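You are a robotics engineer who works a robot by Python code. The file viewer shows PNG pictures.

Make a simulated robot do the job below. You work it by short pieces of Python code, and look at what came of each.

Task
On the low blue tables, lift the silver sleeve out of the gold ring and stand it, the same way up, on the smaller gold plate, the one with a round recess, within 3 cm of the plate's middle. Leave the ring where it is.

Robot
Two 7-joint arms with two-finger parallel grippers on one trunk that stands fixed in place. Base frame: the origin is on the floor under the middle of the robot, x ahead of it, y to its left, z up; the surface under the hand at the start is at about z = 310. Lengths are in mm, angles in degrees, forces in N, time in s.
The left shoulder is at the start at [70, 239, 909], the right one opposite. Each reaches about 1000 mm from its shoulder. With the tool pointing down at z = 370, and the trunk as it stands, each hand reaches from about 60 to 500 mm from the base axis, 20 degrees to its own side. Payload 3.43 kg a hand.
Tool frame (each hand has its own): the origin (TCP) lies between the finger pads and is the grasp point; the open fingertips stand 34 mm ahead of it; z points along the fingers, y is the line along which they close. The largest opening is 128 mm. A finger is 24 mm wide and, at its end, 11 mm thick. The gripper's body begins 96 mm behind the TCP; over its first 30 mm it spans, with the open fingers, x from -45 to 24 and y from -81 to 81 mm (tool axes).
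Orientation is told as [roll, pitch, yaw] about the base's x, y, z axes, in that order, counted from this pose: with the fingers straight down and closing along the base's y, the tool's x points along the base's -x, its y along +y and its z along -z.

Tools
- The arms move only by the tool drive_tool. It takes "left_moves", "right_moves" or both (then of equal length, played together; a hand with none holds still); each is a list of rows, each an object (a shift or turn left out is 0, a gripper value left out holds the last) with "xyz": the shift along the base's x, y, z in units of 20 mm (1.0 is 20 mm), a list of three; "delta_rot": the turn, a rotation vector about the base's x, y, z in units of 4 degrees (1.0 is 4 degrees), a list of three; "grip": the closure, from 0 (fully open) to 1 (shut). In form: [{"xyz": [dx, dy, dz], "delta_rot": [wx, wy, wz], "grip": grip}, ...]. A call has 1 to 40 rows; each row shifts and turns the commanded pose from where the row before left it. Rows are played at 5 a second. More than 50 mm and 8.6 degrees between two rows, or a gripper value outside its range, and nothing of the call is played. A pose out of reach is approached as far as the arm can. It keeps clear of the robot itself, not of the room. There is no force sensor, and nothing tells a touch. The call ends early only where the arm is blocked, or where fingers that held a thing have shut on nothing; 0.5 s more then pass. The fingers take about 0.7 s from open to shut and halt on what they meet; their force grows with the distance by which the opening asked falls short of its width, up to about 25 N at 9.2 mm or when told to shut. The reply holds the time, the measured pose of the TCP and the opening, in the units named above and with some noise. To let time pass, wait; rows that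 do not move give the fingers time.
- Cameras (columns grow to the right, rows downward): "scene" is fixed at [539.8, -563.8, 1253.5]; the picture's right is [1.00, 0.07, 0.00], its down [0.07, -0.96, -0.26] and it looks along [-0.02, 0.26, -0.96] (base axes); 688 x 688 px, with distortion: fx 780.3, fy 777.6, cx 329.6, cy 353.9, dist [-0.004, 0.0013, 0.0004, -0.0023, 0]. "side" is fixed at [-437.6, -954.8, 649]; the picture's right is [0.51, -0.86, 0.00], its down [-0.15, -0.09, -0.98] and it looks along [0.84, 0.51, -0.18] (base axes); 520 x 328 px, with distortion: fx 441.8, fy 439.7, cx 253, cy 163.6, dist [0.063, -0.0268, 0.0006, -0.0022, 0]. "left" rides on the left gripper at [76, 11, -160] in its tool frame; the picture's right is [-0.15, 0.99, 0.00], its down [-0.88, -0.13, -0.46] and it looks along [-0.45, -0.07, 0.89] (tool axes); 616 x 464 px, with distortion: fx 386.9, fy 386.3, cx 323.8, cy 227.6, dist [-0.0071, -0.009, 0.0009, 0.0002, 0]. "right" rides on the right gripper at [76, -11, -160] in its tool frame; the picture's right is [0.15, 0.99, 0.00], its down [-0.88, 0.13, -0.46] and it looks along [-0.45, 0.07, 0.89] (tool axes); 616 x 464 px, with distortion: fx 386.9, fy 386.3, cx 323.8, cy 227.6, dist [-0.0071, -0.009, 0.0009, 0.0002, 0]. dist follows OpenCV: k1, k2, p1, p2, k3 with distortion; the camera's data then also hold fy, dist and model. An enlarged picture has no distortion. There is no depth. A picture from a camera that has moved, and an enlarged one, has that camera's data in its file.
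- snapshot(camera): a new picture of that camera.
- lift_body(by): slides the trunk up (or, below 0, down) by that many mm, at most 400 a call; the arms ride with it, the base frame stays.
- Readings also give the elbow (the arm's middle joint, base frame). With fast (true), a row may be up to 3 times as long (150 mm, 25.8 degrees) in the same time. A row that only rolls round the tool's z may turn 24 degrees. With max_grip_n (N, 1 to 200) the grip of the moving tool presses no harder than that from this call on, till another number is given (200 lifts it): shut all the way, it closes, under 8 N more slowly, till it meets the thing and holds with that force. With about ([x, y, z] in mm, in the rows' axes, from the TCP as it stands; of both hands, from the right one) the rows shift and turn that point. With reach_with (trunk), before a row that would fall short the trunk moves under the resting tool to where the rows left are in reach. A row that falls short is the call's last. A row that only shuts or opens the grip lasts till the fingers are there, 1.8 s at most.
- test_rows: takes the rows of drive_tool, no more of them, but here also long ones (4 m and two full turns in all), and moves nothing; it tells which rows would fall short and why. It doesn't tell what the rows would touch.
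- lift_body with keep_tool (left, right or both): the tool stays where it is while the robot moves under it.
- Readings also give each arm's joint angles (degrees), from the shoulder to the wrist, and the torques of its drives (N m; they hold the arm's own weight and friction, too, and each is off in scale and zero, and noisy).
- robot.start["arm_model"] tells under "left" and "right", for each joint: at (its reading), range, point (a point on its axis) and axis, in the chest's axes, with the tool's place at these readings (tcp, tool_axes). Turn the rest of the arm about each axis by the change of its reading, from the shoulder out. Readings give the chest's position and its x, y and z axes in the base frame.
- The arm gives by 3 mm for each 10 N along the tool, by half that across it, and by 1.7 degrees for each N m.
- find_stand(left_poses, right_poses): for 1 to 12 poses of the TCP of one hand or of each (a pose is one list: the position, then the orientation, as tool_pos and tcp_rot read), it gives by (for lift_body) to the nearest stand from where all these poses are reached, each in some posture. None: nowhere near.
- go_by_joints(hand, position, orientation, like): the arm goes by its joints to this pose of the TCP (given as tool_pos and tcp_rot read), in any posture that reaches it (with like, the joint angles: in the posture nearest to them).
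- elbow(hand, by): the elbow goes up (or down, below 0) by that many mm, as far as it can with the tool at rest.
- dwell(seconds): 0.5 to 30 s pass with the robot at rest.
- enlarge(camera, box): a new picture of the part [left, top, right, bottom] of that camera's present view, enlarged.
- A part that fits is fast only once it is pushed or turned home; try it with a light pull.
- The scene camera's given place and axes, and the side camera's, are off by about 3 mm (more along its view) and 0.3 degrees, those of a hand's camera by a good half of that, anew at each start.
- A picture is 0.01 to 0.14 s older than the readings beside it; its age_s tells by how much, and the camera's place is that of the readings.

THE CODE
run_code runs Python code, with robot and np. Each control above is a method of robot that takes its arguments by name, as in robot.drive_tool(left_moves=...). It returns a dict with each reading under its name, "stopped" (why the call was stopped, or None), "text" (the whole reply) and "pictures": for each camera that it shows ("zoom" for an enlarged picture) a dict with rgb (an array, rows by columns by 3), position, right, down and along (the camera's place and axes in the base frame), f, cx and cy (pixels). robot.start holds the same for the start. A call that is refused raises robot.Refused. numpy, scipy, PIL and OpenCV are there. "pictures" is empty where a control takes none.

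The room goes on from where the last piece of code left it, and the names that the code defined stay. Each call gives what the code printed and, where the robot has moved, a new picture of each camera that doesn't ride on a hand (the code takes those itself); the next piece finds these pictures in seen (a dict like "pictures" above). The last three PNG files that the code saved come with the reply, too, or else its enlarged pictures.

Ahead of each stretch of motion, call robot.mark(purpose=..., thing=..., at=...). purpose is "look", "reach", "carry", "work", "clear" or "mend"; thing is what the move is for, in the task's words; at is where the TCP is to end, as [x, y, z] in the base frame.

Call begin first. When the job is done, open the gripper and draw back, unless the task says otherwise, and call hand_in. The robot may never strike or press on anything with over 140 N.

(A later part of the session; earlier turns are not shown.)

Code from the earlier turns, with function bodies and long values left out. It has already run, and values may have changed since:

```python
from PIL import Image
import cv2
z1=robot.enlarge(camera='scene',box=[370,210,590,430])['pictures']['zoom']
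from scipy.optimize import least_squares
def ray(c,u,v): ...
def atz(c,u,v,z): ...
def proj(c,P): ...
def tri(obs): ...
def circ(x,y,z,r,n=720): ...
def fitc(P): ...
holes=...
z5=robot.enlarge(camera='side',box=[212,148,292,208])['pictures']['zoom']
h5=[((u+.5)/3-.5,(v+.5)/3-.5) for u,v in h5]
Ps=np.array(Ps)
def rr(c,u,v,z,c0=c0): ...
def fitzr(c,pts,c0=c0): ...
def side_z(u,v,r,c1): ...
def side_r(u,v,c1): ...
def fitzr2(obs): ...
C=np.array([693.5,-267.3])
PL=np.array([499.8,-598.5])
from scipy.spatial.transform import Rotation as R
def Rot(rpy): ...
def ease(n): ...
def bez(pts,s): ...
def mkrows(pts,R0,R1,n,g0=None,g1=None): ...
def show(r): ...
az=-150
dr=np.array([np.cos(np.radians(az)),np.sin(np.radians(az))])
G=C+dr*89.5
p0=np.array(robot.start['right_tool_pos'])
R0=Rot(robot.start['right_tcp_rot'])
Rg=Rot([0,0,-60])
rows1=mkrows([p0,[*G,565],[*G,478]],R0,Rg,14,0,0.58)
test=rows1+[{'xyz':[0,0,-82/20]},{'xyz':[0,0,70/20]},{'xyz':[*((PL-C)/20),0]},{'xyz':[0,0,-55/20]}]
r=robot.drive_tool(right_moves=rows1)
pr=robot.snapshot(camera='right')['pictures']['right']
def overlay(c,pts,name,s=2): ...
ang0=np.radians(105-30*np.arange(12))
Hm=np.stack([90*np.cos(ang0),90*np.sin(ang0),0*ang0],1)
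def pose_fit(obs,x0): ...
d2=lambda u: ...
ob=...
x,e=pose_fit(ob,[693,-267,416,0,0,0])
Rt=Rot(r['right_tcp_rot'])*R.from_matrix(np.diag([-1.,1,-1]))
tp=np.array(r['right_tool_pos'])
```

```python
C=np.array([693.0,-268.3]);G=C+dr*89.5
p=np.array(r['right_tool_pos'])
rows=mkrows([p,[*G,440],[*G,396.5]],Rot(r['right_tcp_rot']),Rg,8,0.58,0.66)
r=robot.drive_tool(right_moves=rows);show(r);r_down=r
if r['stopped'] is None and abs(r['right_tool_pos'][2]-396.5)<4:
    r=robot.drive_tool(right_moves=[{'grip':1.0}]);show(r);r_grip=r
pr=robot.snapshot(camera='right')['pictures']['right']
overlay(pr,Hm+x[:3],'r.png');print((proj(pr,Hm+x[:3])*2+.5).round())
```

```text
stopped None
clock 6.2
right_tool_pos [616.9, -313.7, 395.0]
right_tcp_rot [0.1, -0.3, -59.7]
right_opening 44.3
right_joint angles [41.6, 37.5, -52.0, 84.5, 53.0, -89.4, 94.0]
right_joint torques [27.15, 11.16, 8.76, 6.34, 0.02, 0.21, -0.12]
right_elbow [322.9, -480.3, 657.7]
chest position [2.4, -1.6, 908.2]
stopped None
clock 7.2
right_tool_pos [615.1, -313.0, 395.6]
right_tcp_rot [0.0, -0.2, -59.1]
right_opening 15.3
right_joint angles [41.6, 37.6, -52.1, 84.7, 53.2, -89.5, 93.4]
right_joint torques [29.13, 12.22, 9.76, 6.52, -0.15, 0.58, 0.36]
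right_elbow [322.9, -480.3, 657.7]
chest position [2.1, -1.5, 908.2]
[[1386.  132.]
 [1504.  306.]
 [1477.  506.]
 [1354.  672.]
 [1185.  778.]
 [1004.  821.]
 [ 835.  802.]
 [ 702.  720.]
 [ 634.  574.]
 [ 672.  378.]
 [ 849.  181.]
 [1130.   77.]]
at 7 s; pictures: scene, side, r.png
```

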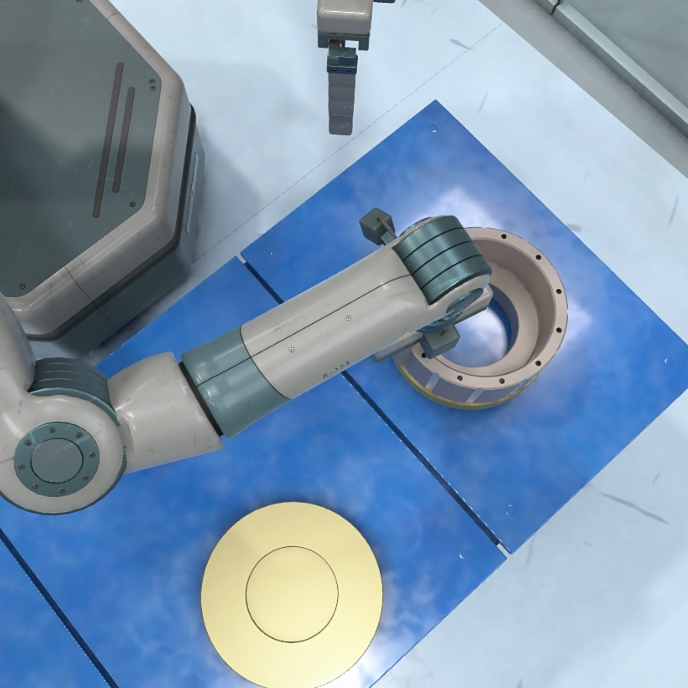

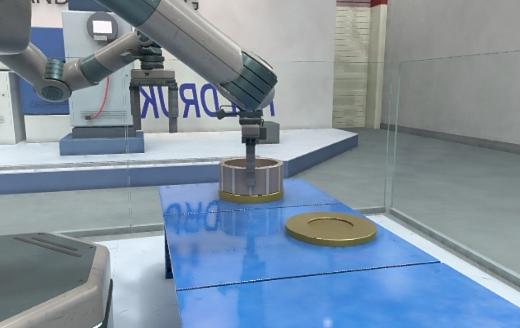

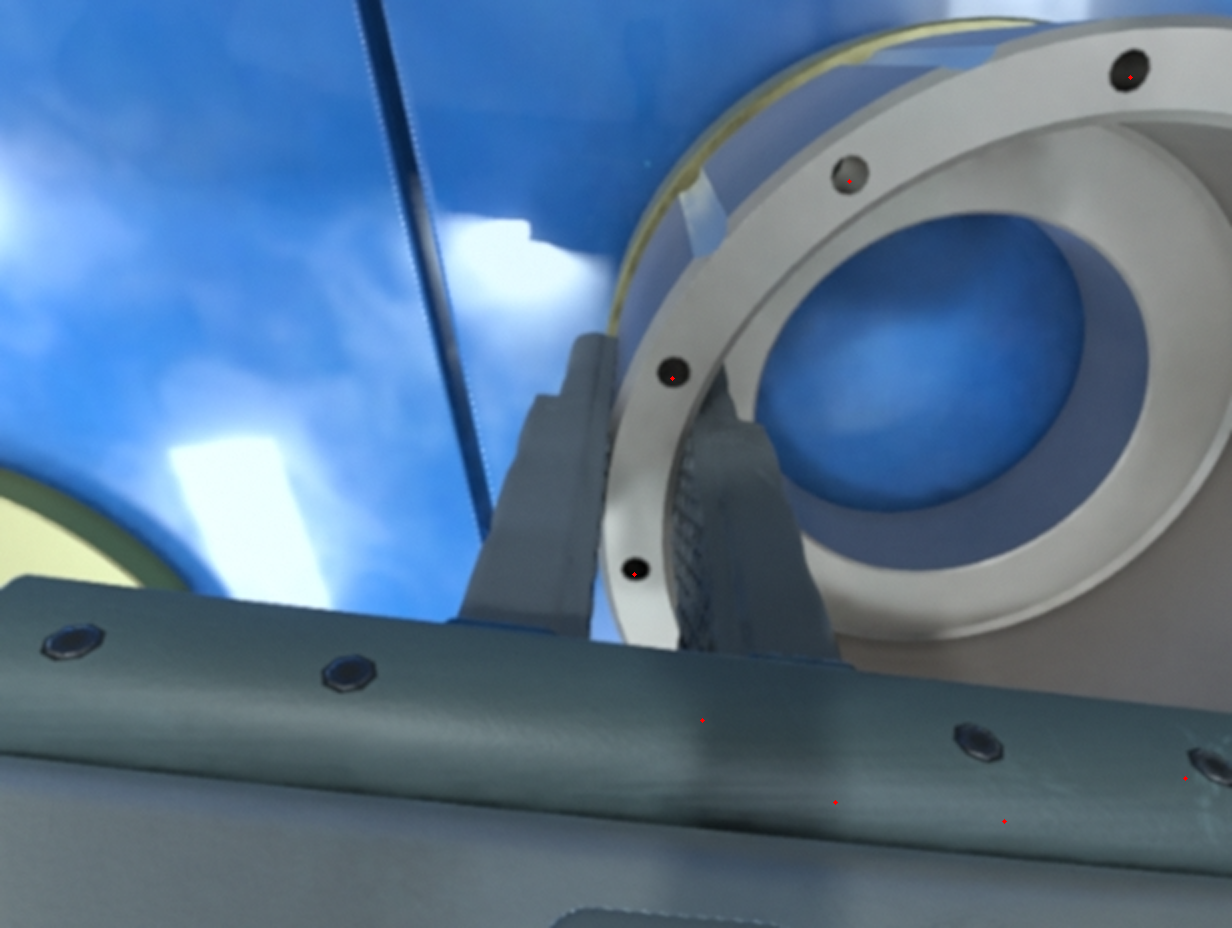

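```python
pr_grip=pr
robot.mark(purpose='carry',thing='silver sleeve',at=[float(PL[0]+dr[0]*89.5),float(PL[1]+dr[1]*89.5),411.])
p=np.array(r['right_tool_pos'])
r=robot.drive_tool(right_moves=mkrows([p,p+[0,0,16]],Rg,Rg,5));show(r)
pr=robot.snapshot(camera='right')['pictures']['right']
overlay(pr,Hm+x[:3],'r.png')
zs=robot.enlarge(camera='side',box=[205,135,305,210])['pictures']['zoom']
Image.fromarray(zs['rgb']).resize((1560,981),Image.BICUBIC).save('zs.png')
zt_=robot.enlarge(camera='scene',box=[370,200,600,430])['pictures']['zoom']
Image.fromarray(zt_['rgb']).save('zt.png')
```

```text
stopped None
clock 8.5
right_tool_pos [615.9, -311.9, 401.1]
right_tcp_rot [-1.4, 0.1, -59.0]
right_opening 14.4
right_joint angles [42.4, 37.4, -52.1, 85.1, 53.7, -91.7, 93.9]
right_joint torques [41.69, 17.91, 17.87, 10.44, -0.12, -0.76, 0.25]
right_elbow [326.4, -480.4, 658.8]
chest position [5.7, -1.5, 906.6]
at 9 s; pictures: scene, side, r.png, zs.png, zt.png
```

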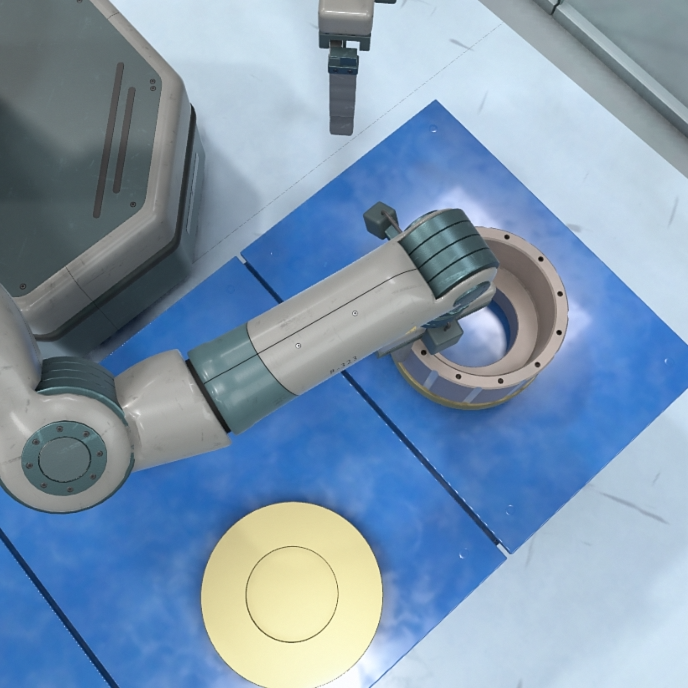

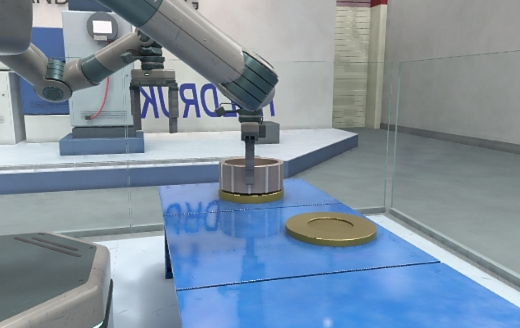

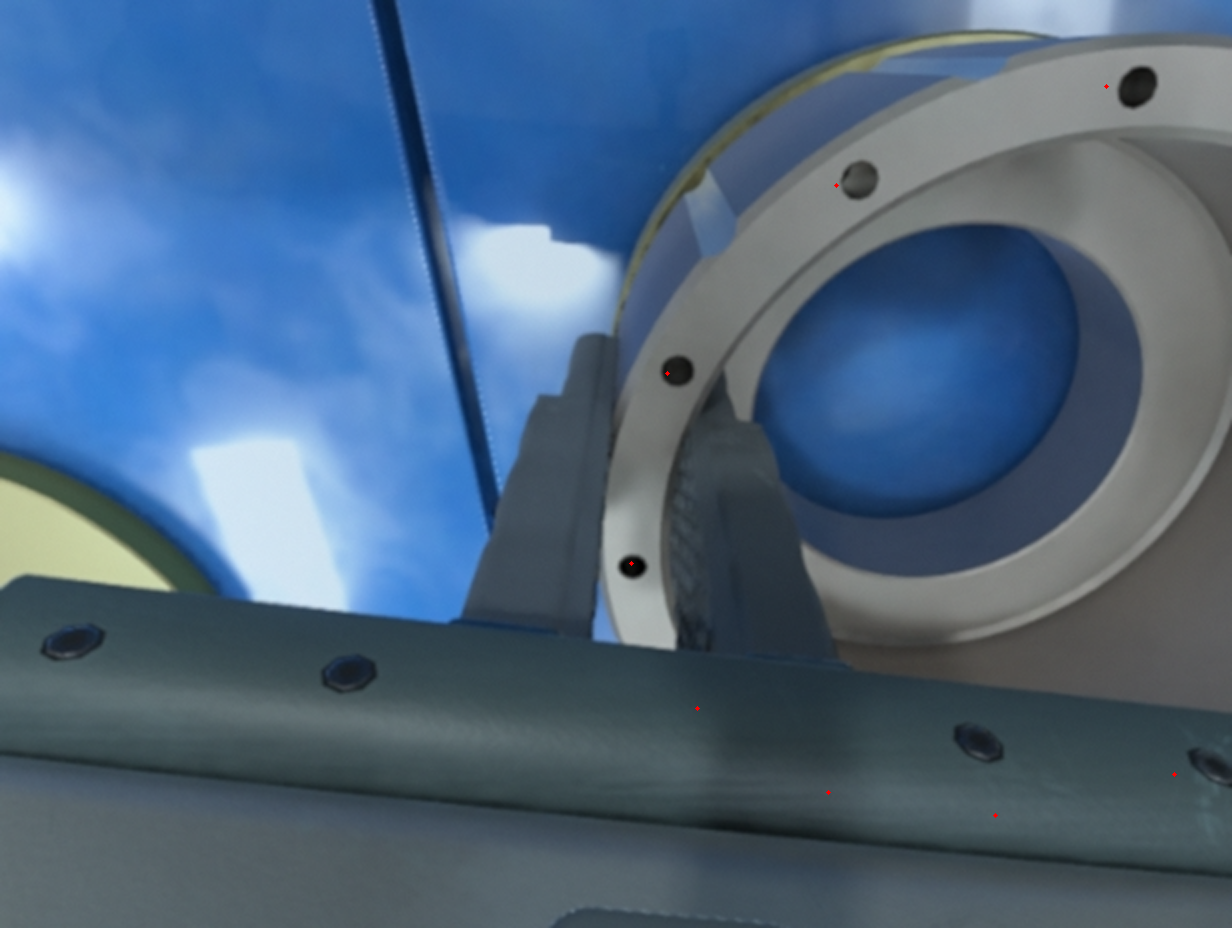

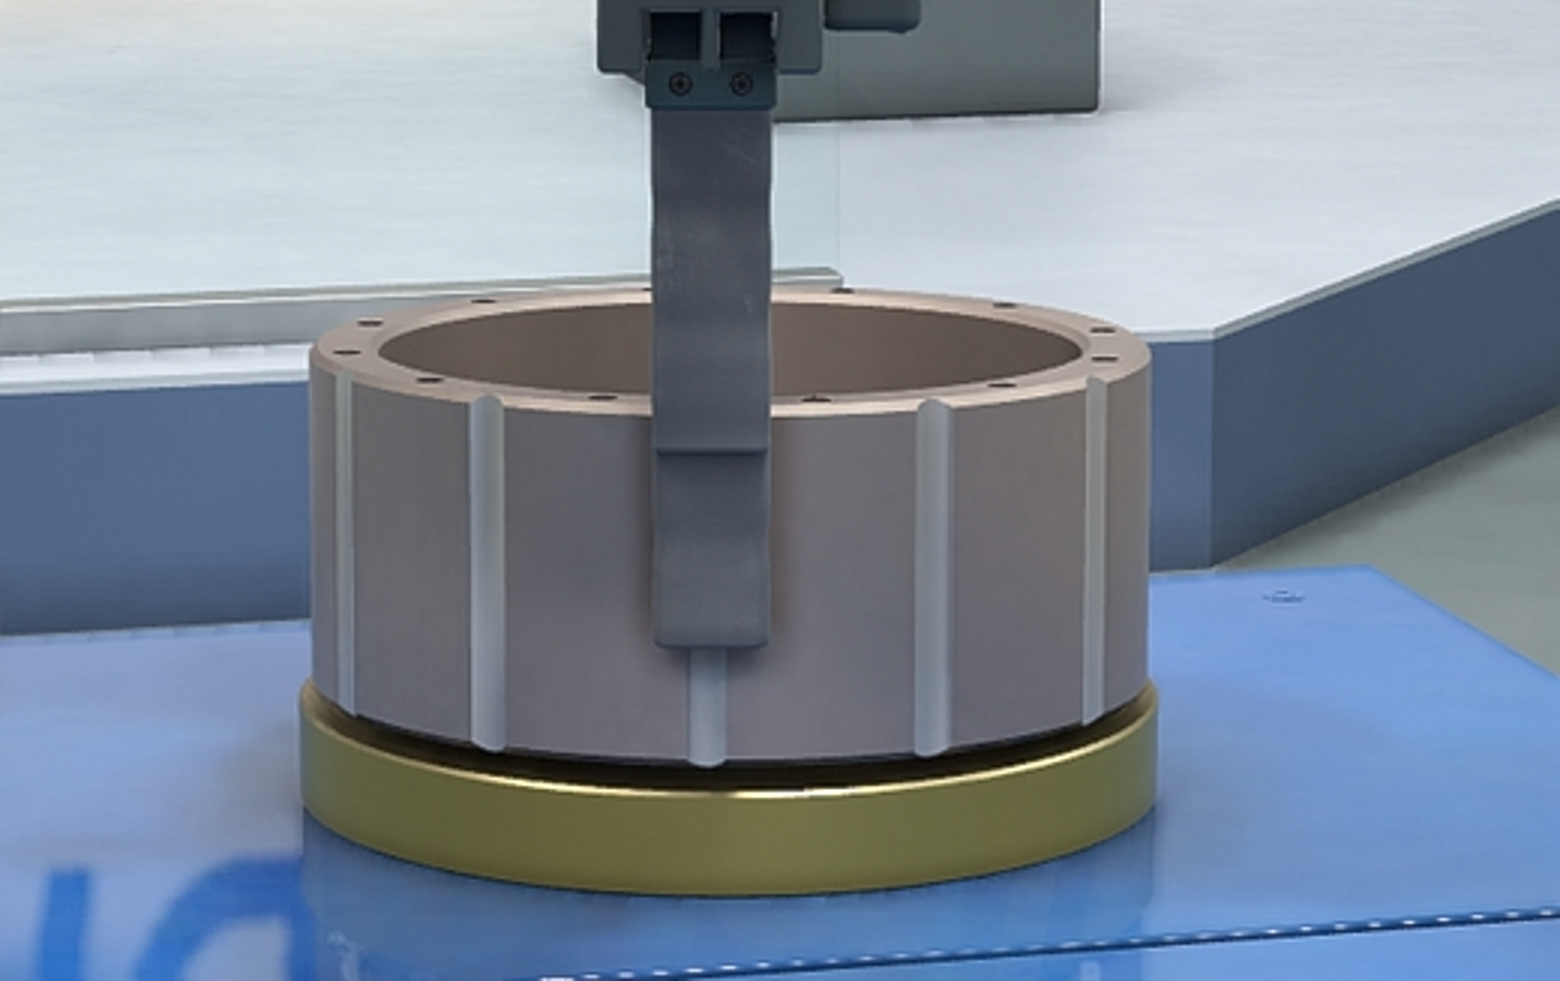

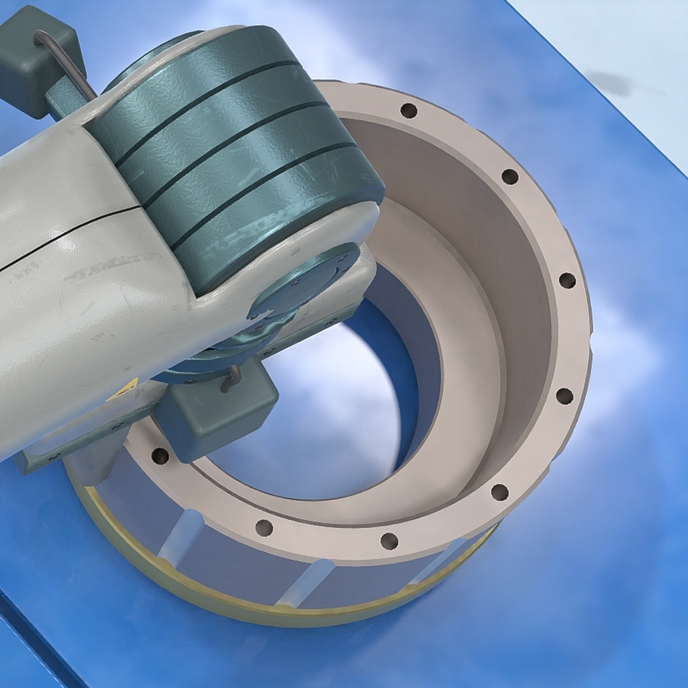

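```python
d3=lambda u:(u+.5)/3-.5
# reference fit at start for bias
ob0=[(z1,i,*holes[i]) for i in range(12)]+[(z5,i,*h5[i]) for i in range(12)]
x0,e=pose_fit(ob0,[693,-267,416,0,0,0]);print('start',x0.round(2),e)
sd={0:(370,323),1:(484,300),3:(842,291),4:(1003,305),5:(1102,330),6:(1104,359),7:(1002,385),8:(816,399),9:(602,397),10:(428,380),11:(346,352)}
sc={1:(408.5,110.5),2:(510,177),3:(567.5,280.5),4:(564.5,396),5:(500,492),6:(389,541),7:(264,528),8:(160.5,456)}
ob=[(zs,i,d3(u),d3(v)) for i,(u,v) in sd.items()]+[(zt_,i,u,v) for i,(u,v) in sc.items()]
x1,e=pose_fit(ob,x0);print('now',x1.round(2),e,(x1-x0).round(2))
am=robot.start['arm_model']['right']
def fk(rd):
    q=np.array(rd['right_joint angles'])-am['at']
    Rc=np.eye(3);tc=np.zeros(3);pts=[];ax=[]
    for i in range(7):
        a=Rc@np.array(am['axis'][i]);pt=Rc@np.array(am['point'][i])+tc
        pts.append(pt);ax.append(a)
        Ri=R.from_rotvec(a/np.linalg.norm(a)*q[i],degrees=True).as_matrix()
        Rc=Ri@Rc;tc=Ri@(tc-pt)+pt
    return np.array(pts),np.array(ax),Rc@np.array(am['tcp'])+tc
def jac(rd):
    pts,ax,t=fk(rd);return np.c_[np.cross(ax,(t-pts)/1000),ax]
J=jac(r);print(J.round(3),fk(r)[2])
for ref in (r_down,r_grip):
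    dt=np.array(r['right_joint torques'])-ref['right_joint torques']
    w=np.array([1,1,1,2,8,8,8.])
    s=np.linalg.lstsq(J*w[:,None],dt*w,rcond=None)[0];print(dt,s.round(2),(J@s-dt).round(2))
print(r['text'])
```

```text
start [ 6.9311e+02 -2.6681e+02  4.1568e+02  1.0000e-01  9.0000e-02 -6.0000e-02] 4.570732573905104
now [ 6.9352e+02 -2.6696e+02  4.1839e+02 -6.8000e-01  1.2900e+00 -1.7400e+00] 3.5976835518615644 [ 0.41 -0.15  2.71 -0.78  1.2  -1.68]
[[ 0.5    0.001  0.544  0.    -1.     0.002]
 [-0.048 -0.736  0.054 -0.737 -0.001 -0.676]
 [ 0.262 -0.049  0.292  0.537 -0.609 -0.584]
 [-0.013  0.316  0.195  0.329 -0.486  0.809]
 [-0.135  0.193 -0.001  0.82   0.573  0.011]
 [ 0.193  0.135 -0.004  0.573 -0.82   0.006]
 [-0.     0.    -0.    -0.012 -0.016 -1.   ]] [ 611.39560948 -310.29223269 -498.47525087]
[14.54  6.75  9.11  4.1  -0.14 -0.97  0.37] [-5.43 -7.41 30.53  1.2  -0.65 -0.37] [-0. -0.  0.  0. -0. -0. -0.]
[12.56  5.69  8.11  3.92  0.03 -1.34 -0.11] [-5.12 -6.52 27.91  0.9  -0.17  0.1 ] [ 0.23  0.14 -0.45 -0.    0.    0.    0.  ]
clock: 8.5
left_tool_pos: [521.1, -46.3, 544.3]
left_tcp_rot: [0.1, 0.2, 0.1]
left_opening: 127.6
left_joint angles: [52.0, 5.5, -61.3, 100.6, 52.8, -115.6, 76.4]
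left_joint torques: [23.04, -5.46, 4.77, 6.73, -0.41, 0.05, -0.25]
left_elbow: [417.2, 252.1, 658.3]
right_tool_pos: [615.9, -311.9, 401.1]
right_tcp_rot: [-1.4, 0.1, -59.0]
right_opening: 14.4
right_joint angles: [42.4, 37.4, -52.1, 85.1, 53.7, -91.7, 93.9]
right_joint torques: [41.69, 17.91, 17.87, 10.44, -0.12, -0.76, 0.25]
right_elbow: [326.4, -480.4, 658.8]
right joints allow a turn about the tool's z of: [140.0, -280.0]
trunk travel left (down, up): [-389.0, 551.0]
chest position: [5.7, -1.5, 906.6]
chest axes: [[1.0, 0.0004, -0.0066], [-0.0004, 1.0, 0.0021], [0.0066, -0.0021, 1.0]]
at 9 s; pictures: none, as the robot has not moved
```

```python
r_l1=r
tax=np.array([0.5,-0.866,0]);rad=np.array([0.866,0.5,0])
def step(d,w,n):
    return robot.drive_tool(right_moves=mkrows([np.zeros(3),np.array(d,float)],R.identity(),R.from_rotvec(w,degrees=True),n))
def wrench(r,ref=None):
    ref=ref or r_down
    J=jac(r);dt=np.array(r['right_joint torques'])-ref['right_joint torques']
    w=np.array([1,1,1,2,8,8,8.])
    s=np.linalg.lstsq(J*w[:,None],dt*w,rcond=None)[0];print('wrench',s.round(2),'Frad',(s[:3]@rad).round(1),'Mt',(s[3:]@tax).round(2),(J@s-dt).round(2))
def looks(sb=[205,135,305,210],tb=[370,200,600,430]):
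    global pr,zs,zt_
    pr=robot.snapshot(camera='right')['pictures']['right']
    Image.fromarray(pr['rgb']).resize((1232,928),Image.BICUBIC).save('r.png')
    zs=robot.enlarge(camera='side',box=sb)['pictures']['zoom']
    Image.fromarray(zs['rgb']).resize((zs['rgb'].shape[1]*3,zs['rgb'].shape[0]*3),Image.BICUBIC).save('zs.png')
    zt_=robot.enlarge(camera='scene',box=tb)['pictures']['zoom']
    Image.fromarray(zt_['rgb']).save('zt.png')
r=step(rad*1.0+[0,0,4],tax*2.5,5);show(r);wrench(r);looks()
```

```text
stopped None
clock 9.7
right_tool_pos [615.1, -312.7, 405.0]
right_tcp_rot [0.3, -0.2, -59.0]
right_opening 15.4
right_joint angles [41.7, 38.2, -51.5, 86.7, 53.5, -90.6, 94.3]
right_joint torques [41.88, 17.65, 17.96, 11.4, -0.24, -0.35, 0.24]
right_elbow [318.9, -485.3, 658.8]
chest position [5.4, -1.6, 906.8]
wrench [-7.83 -6.7  31.47  1.07 -1.44 -0.34] Frad -10.1 Mt 1.78 [-0.08 -0.05  0.16  0.   -0.   -0.   -0.  ]
at 10 s; pictures: scene, side, r.png, zs.png, zt.png
```

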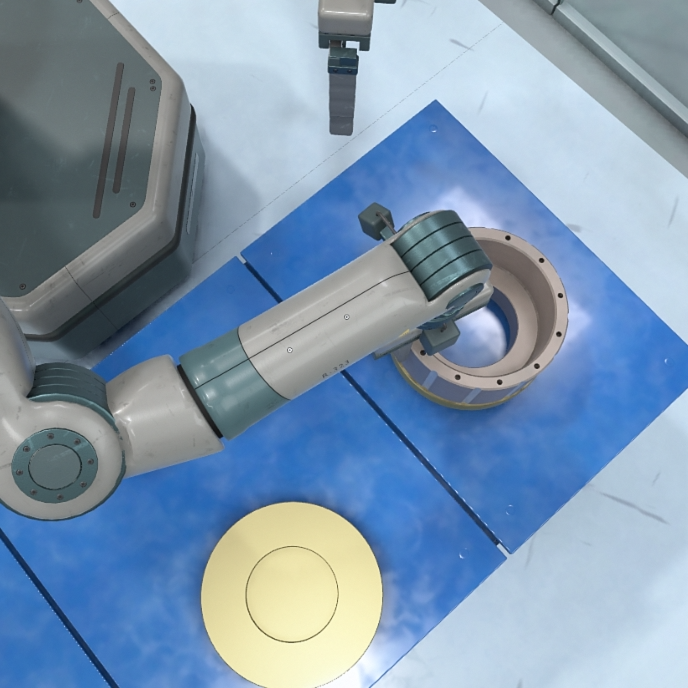

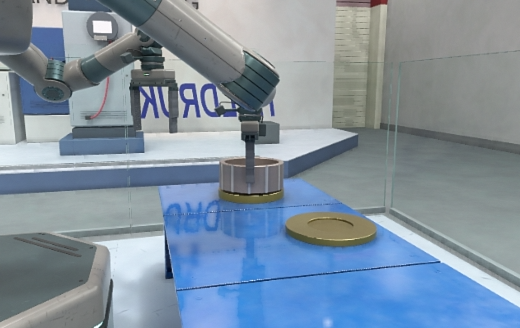

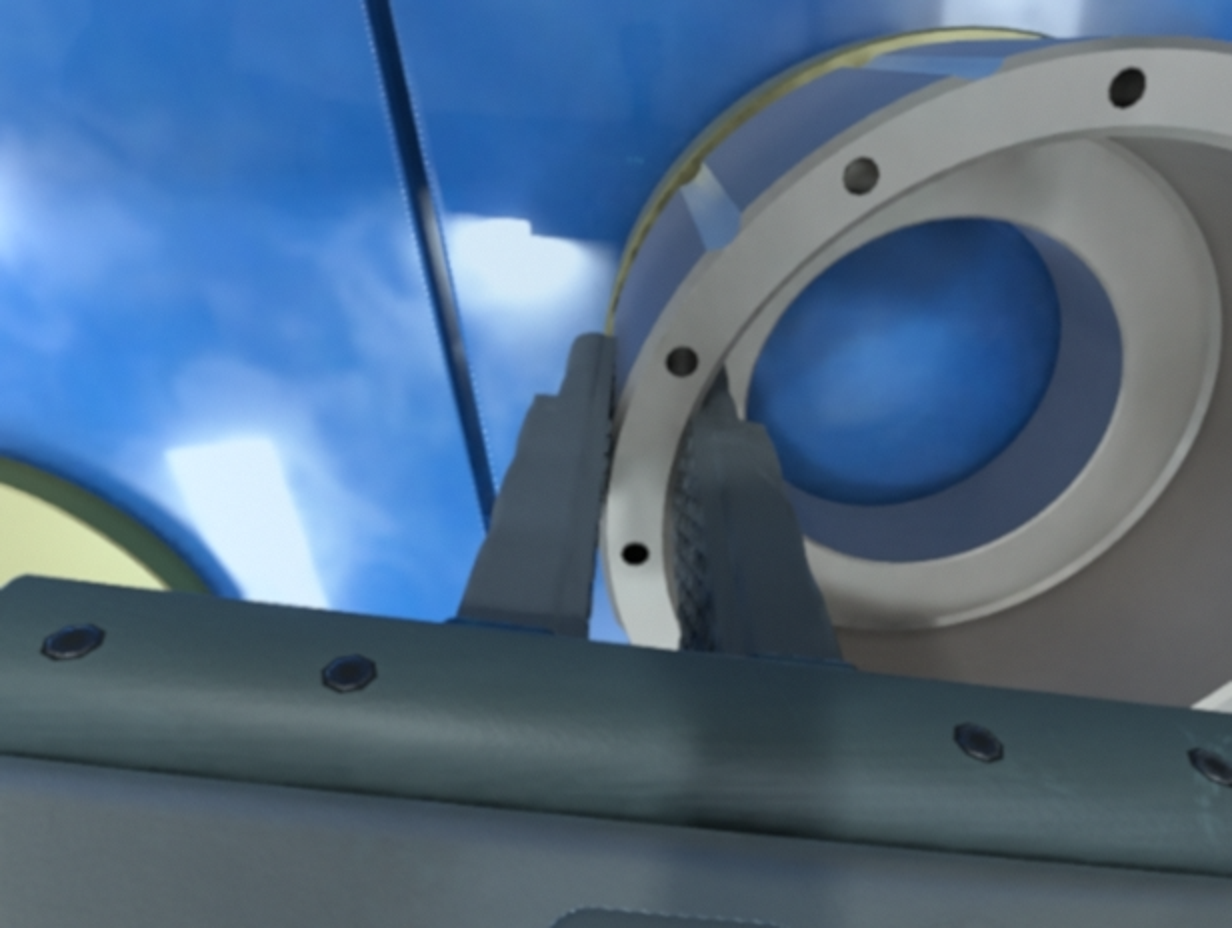

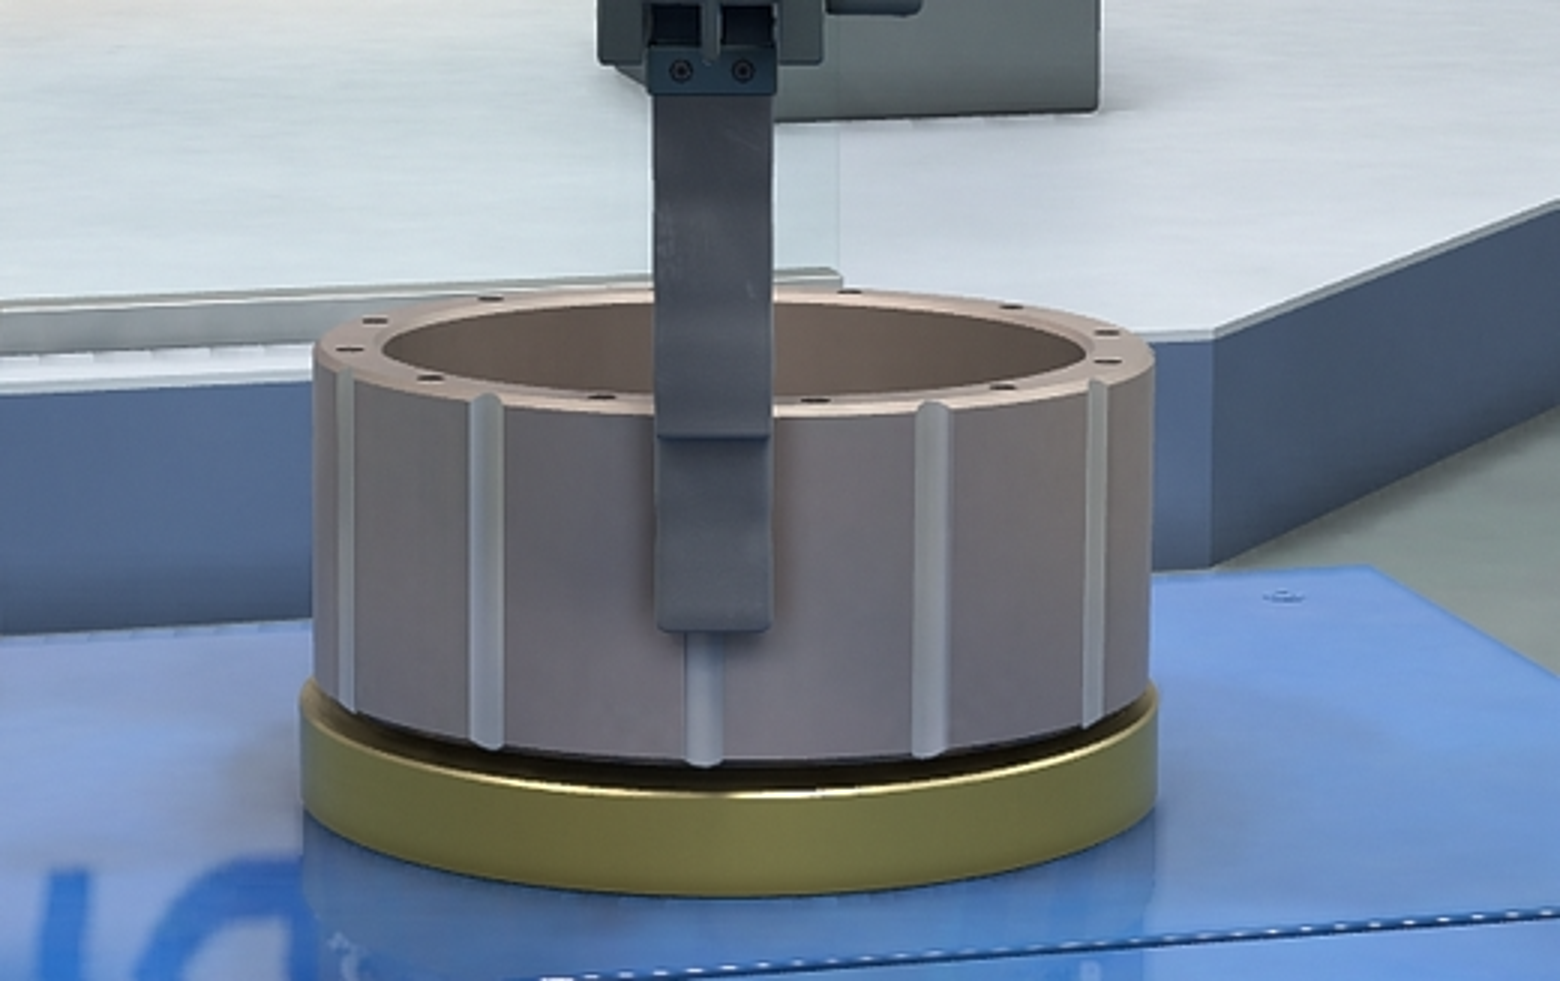

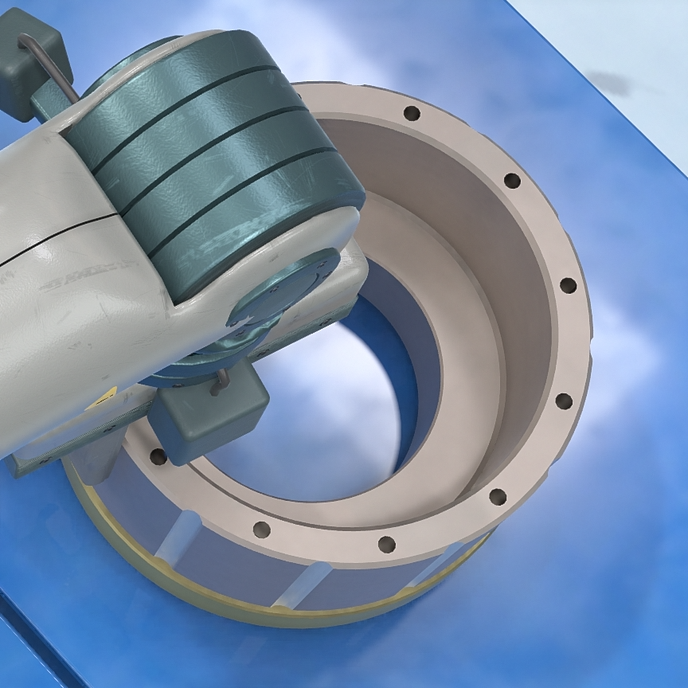

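```python
r_l2=r
def find_holes(c,xp,idx=range(12),win=None):
    W=R.from_rotvec(xp[3:],degrees=True).apply(Hm)+xp[:3]
    g=c['rgb'].astype(float).mean(2);out=[]
    for i in idx:
        u,v=proj(c,W[i])[0];rp=3.3*c['f']/np.linalg.norm(W[i]-c['position']);w=int(win or rp*1.25+3)
        ok=True
        for it in range(3):
            a,b=int(round(u)),int(round(v))
            if a-w<0 or b-w<0 or a+w>=g.shape[1] or b+w>=g.shape[0]: ok=False;break
            P=g[b-w:b+w+1,a-w:a+w+1];th=(P.min()+np.percentile(P,75))/2
            n,lab,st,cen=cv2.connectedComponentsWithStats((P<th).astype(np.uint8))
            if n<2: ok=False;break
            k=1+np.argmin(np.linalg.norm(cen[1:]-w,axis=1));u,v=cen[k]+[a-w,b-w]
        if ok: out.append((c,i,u,v))
    return out
sd={0:(375,321),1:(491,299),3:(849,291),4:(1010,307),5:(1107,332),6:(1107,361),7:(1003,387),8:(816,400),9:(601,397),10:(430,378),11:(349,349)}
ob=[(zs,i,d3(u),d3(v)) for i,(u,v) in sd.items()]+find_holes(zt_,x1,range(1,8))
x2,e=pose_fit(ob,x0);print('now',e,(x2-x0).round(2),'before',(x1-x0).round(2))
z6=robot.enlarge(camera='side',box=[212,148,292,208])['pictures']['zoom']
a=np.vstack([z5['rgb'][190:],z6['rgb'][190:]]).astype(float)
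Image.fromarray((255*(a/255)**0.5).astype(np.uint8)).resize((1560,a.shape[0]*3),Image.BICUBIC).save('cmp.png')
z7=robot.enlarge(camera='scene',box=[370,210,590,430])['pictures']['zoom']
Image.fromarray(np.clip(np.abs(z7['rgb'].astype(int)-z1['rgb'])*3,0,255).astype(np.uint8)).save('d.png')
zl2=robot.enlarge(camera='left',box=[60,190,270,350])['pictures']['zoom']
Image.fromarray(zl2['rgb']).resize((1232,928),Image.BICUBIC).save('zl.png')
```

```text
now 4.077263199766321 [ 0.34 -1.35  2.84 -0.4   1.22 -2.17] before [ 0.41 -0.15  2.71 -0.78  1.2  -1.68]
at 10 s; pictures: cmp.png, d.png, zl.png
```

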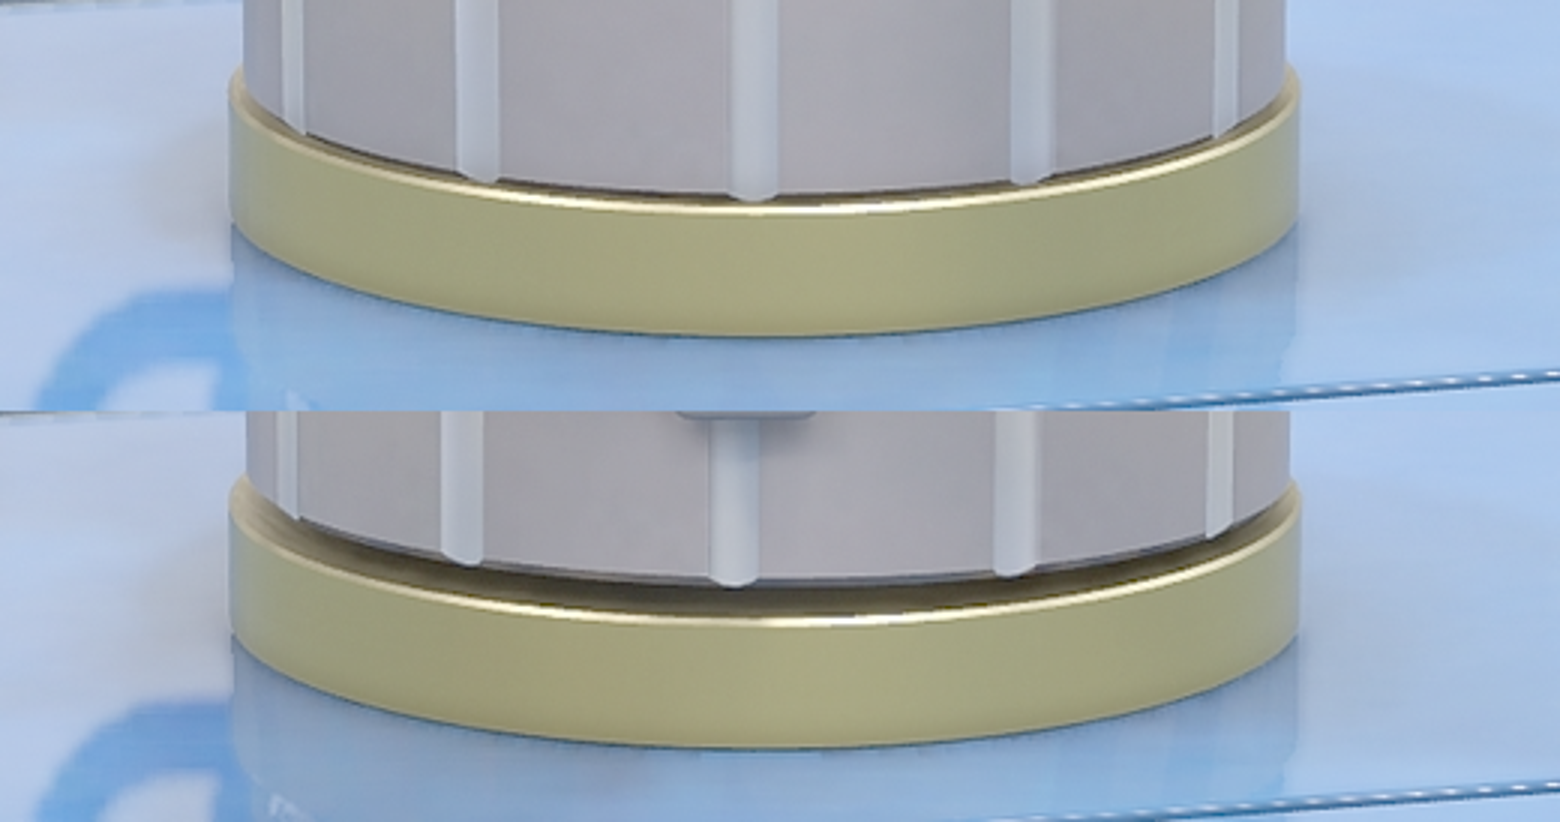

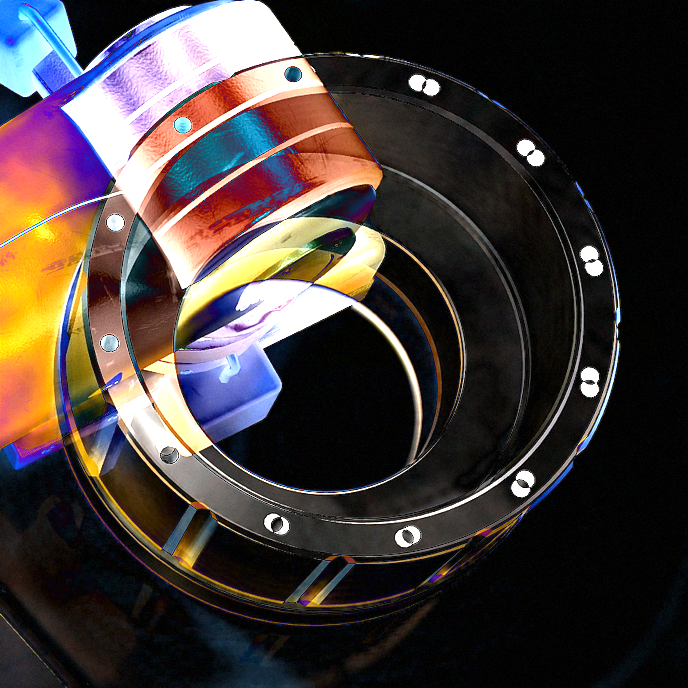

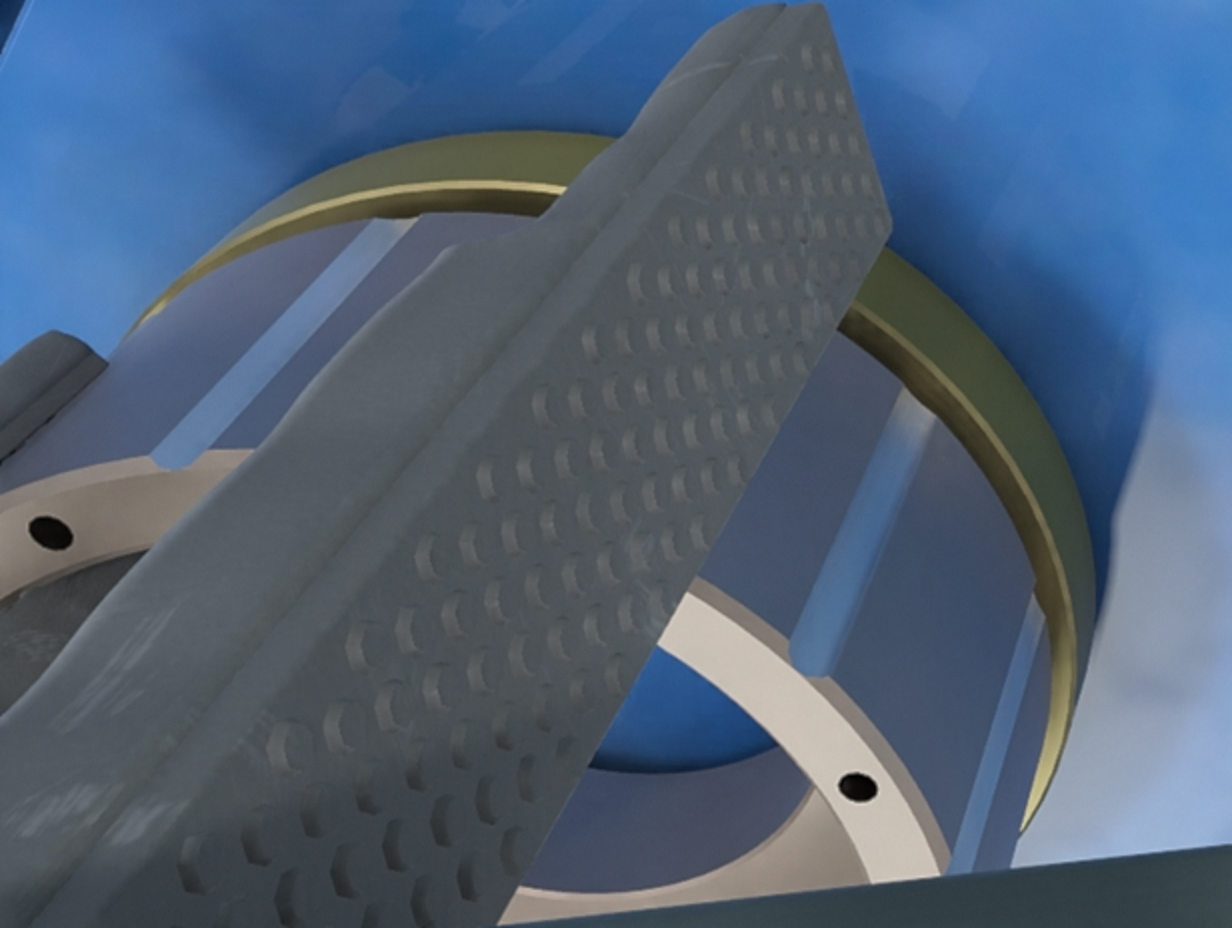

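```python
C=np.array([693.0,-267.5])
def tiltpose(cen,psi,th,yaw,zg=392.,piv=(96.,336.),dz=0.,du=0.):
    # grip at azimuth psi; u points from grip to the far side; far side down by th
    u=-np.array([np.cos(np.radians(psi)),np.sin(np.radians(psi)),0]);ax=np.cross([0,0,1],u)
    Rq=R.from_rotvec(ax*th,degrees=True);c=np.array([*cen,0.])
    P=c+u*piv[0]+[0,0,piv[1]];T=c-u*89.5+[0,0,zg]
    return P+Rq.apply(T-P)+[0,0,dz]+u*du,Rq*Rot([0,0,yaw])
def rows_from(poses):
    return [{'xyz':((b[0]-a[0])/20).tolist(),'delta_rot':((b[1]*a[1].inv()).as_rotvec(degrees=True)/4).tolist()} for a,b in zip(poses[:-1],poses[1:])]
cur=(np.array(r['right_tool_pos']),Rot(r['right_tcp_rot']))
for q4 in (2,20,40,60):
    rd={'right_joint angles':[40,40,-50,q4,50,-90,90]};pts,ax,t=fk(rd);print(q4,np.linalg.norm(pts[5]-pts[1]))
for psi,psi2 in ((150,150),(120,120),(120,90),(90,90),(90,60),(60,60),(60,30),(30,30)):
    ps=[cur,(cur[0]+[0,0,60],cur[1]),tiltpose(C,psi,0,psi-90,dz=75)]+[tiltpose(C,psi,t,psi-90) for t in (0,15,30,45,60)]+[tiltpose(C,psi,60,psi-90,dz=40),tiltpose(PL,psi2,60,psi2-90,dz=40)]+[tiltpose(PL,psi2,t,psi2-90) for t in (60,45,30,15)]+[tiltpose(PL,psi2,0,psi2-90,dz=15),tiltpose(PL,psi2,0,psi2-90,dz=110)]
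    print(psi,psi2,robot.test_rows(right_moves=rows_from(ps))['text'])
    print('   ',robot.find_stand(right_poses=[[*p,*q.as_euler('xyz',degrees=True)] for p,q in ps[2:12]+ps[-2:]])['text'])
```

```text
2 766.0000366745982
20 764.8613291770758
40 741.8455263449974
60 696.6600231428528
150 150 right hand would fall short: row 6, 7, 8, 9, 10, 11 (row 6: the arm is stretched; short by 33.0 mm and 9.0 degrees; another posture of the arm reaches the last pose; with reach_with the robot looks for a place from which the rows are in reach)
    by: None
120 120 right hand would fall short: row 7, 8, 9, 10, 11 (row 7: the arm is stretched; short by 51.0 mm and 15.0 degrees; another posture of the arm reaches the last pose; with reach_with the robot looks for a place from which the rows are in reach)
    by: None
120 90 right hand would fall short: row 7, 8, 9, 10 (row 7: the arm is stretched; short by 51.0 mm and 15.0 degrees; another posture of the arm reaches the last pose; with reach_with the robot looks for a place from which the rows are in reach)
    by: None
90 90 right hand would fall short: row 9, 10 (row 9: joint 6 at its end (1 is at the shoulder); short by 47.0 mm and 0.0 degrees; another posture of the arm reaches the last pose; with reach_with the robot looks for a place from which the rows are in reach)
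    by: None
90 60 every row is in reach
    by: -200.0
60 60 every row is in reach
    by: -200.0
60 30 every row is in reach
    by: -200.0
30 30 every row is in reach
    by: -200.0
at 10 s; pictures: scene, side
```

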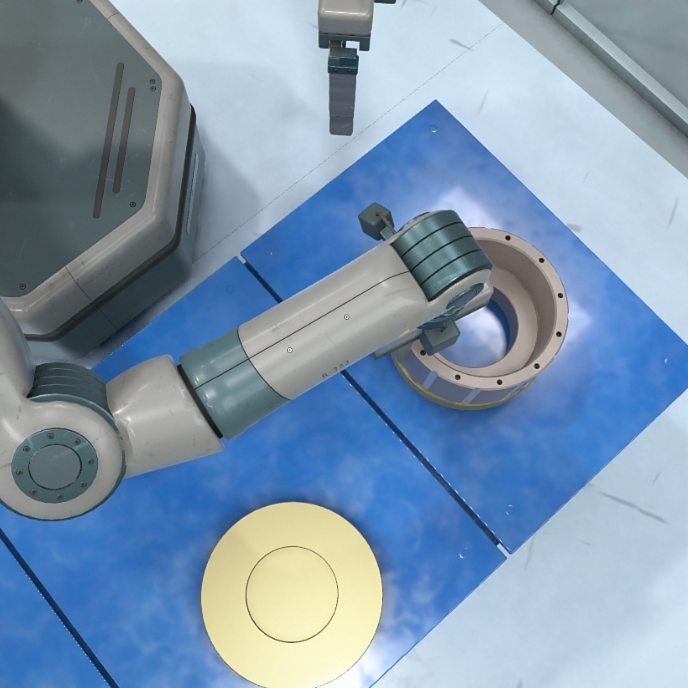

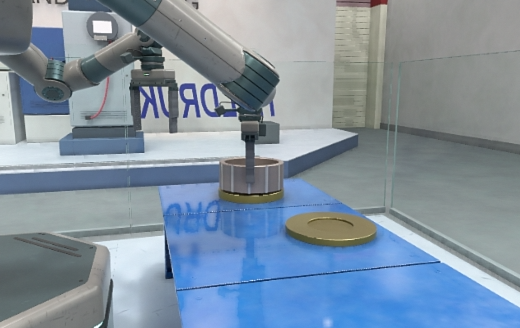

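```python
robot.mark(purpose='mend',thing='silver sleeve',at=[615.5,-312.5,399.])
r=step(-rad*0.5+[0,0,-7],-tax*2.5,4);show(r);wrench(r)
zs=robot.enlarge(camera='side',box=[205,135,305,210])['pictures']['zoom']
Image.fromarray(zs['rgb']).resize((1560,981),Image.BICUBIC).save('zs.png')
```

```text
stopped None
clock 10.7
right_tool_pos [613.9, -312.7, 402.6]
right_tcp_rot [-0.3, -0.4, -59.0]
right_opening 14.1
right_joint angles [41.7, 37.9, -51.8, 86.1, 53.1, -90.8, 94.2]
right_joint torques [39.48, 15.91, 17.27, 9.44, -0.7, 0.53, 0.55]
right_elbow [322.3, -484.6, 654.1]
chest position [4.1, -1.6, 908.3]
wrench [-1.38 -5.17 22.63  0.9  -0.97 -0.65] Frad -3.8 Mt 1.29 [ 0.23  0.14 -0.45 -0.    0.    0.    0.  ]
at 11 s; pictures: scene, side, zs.png
```

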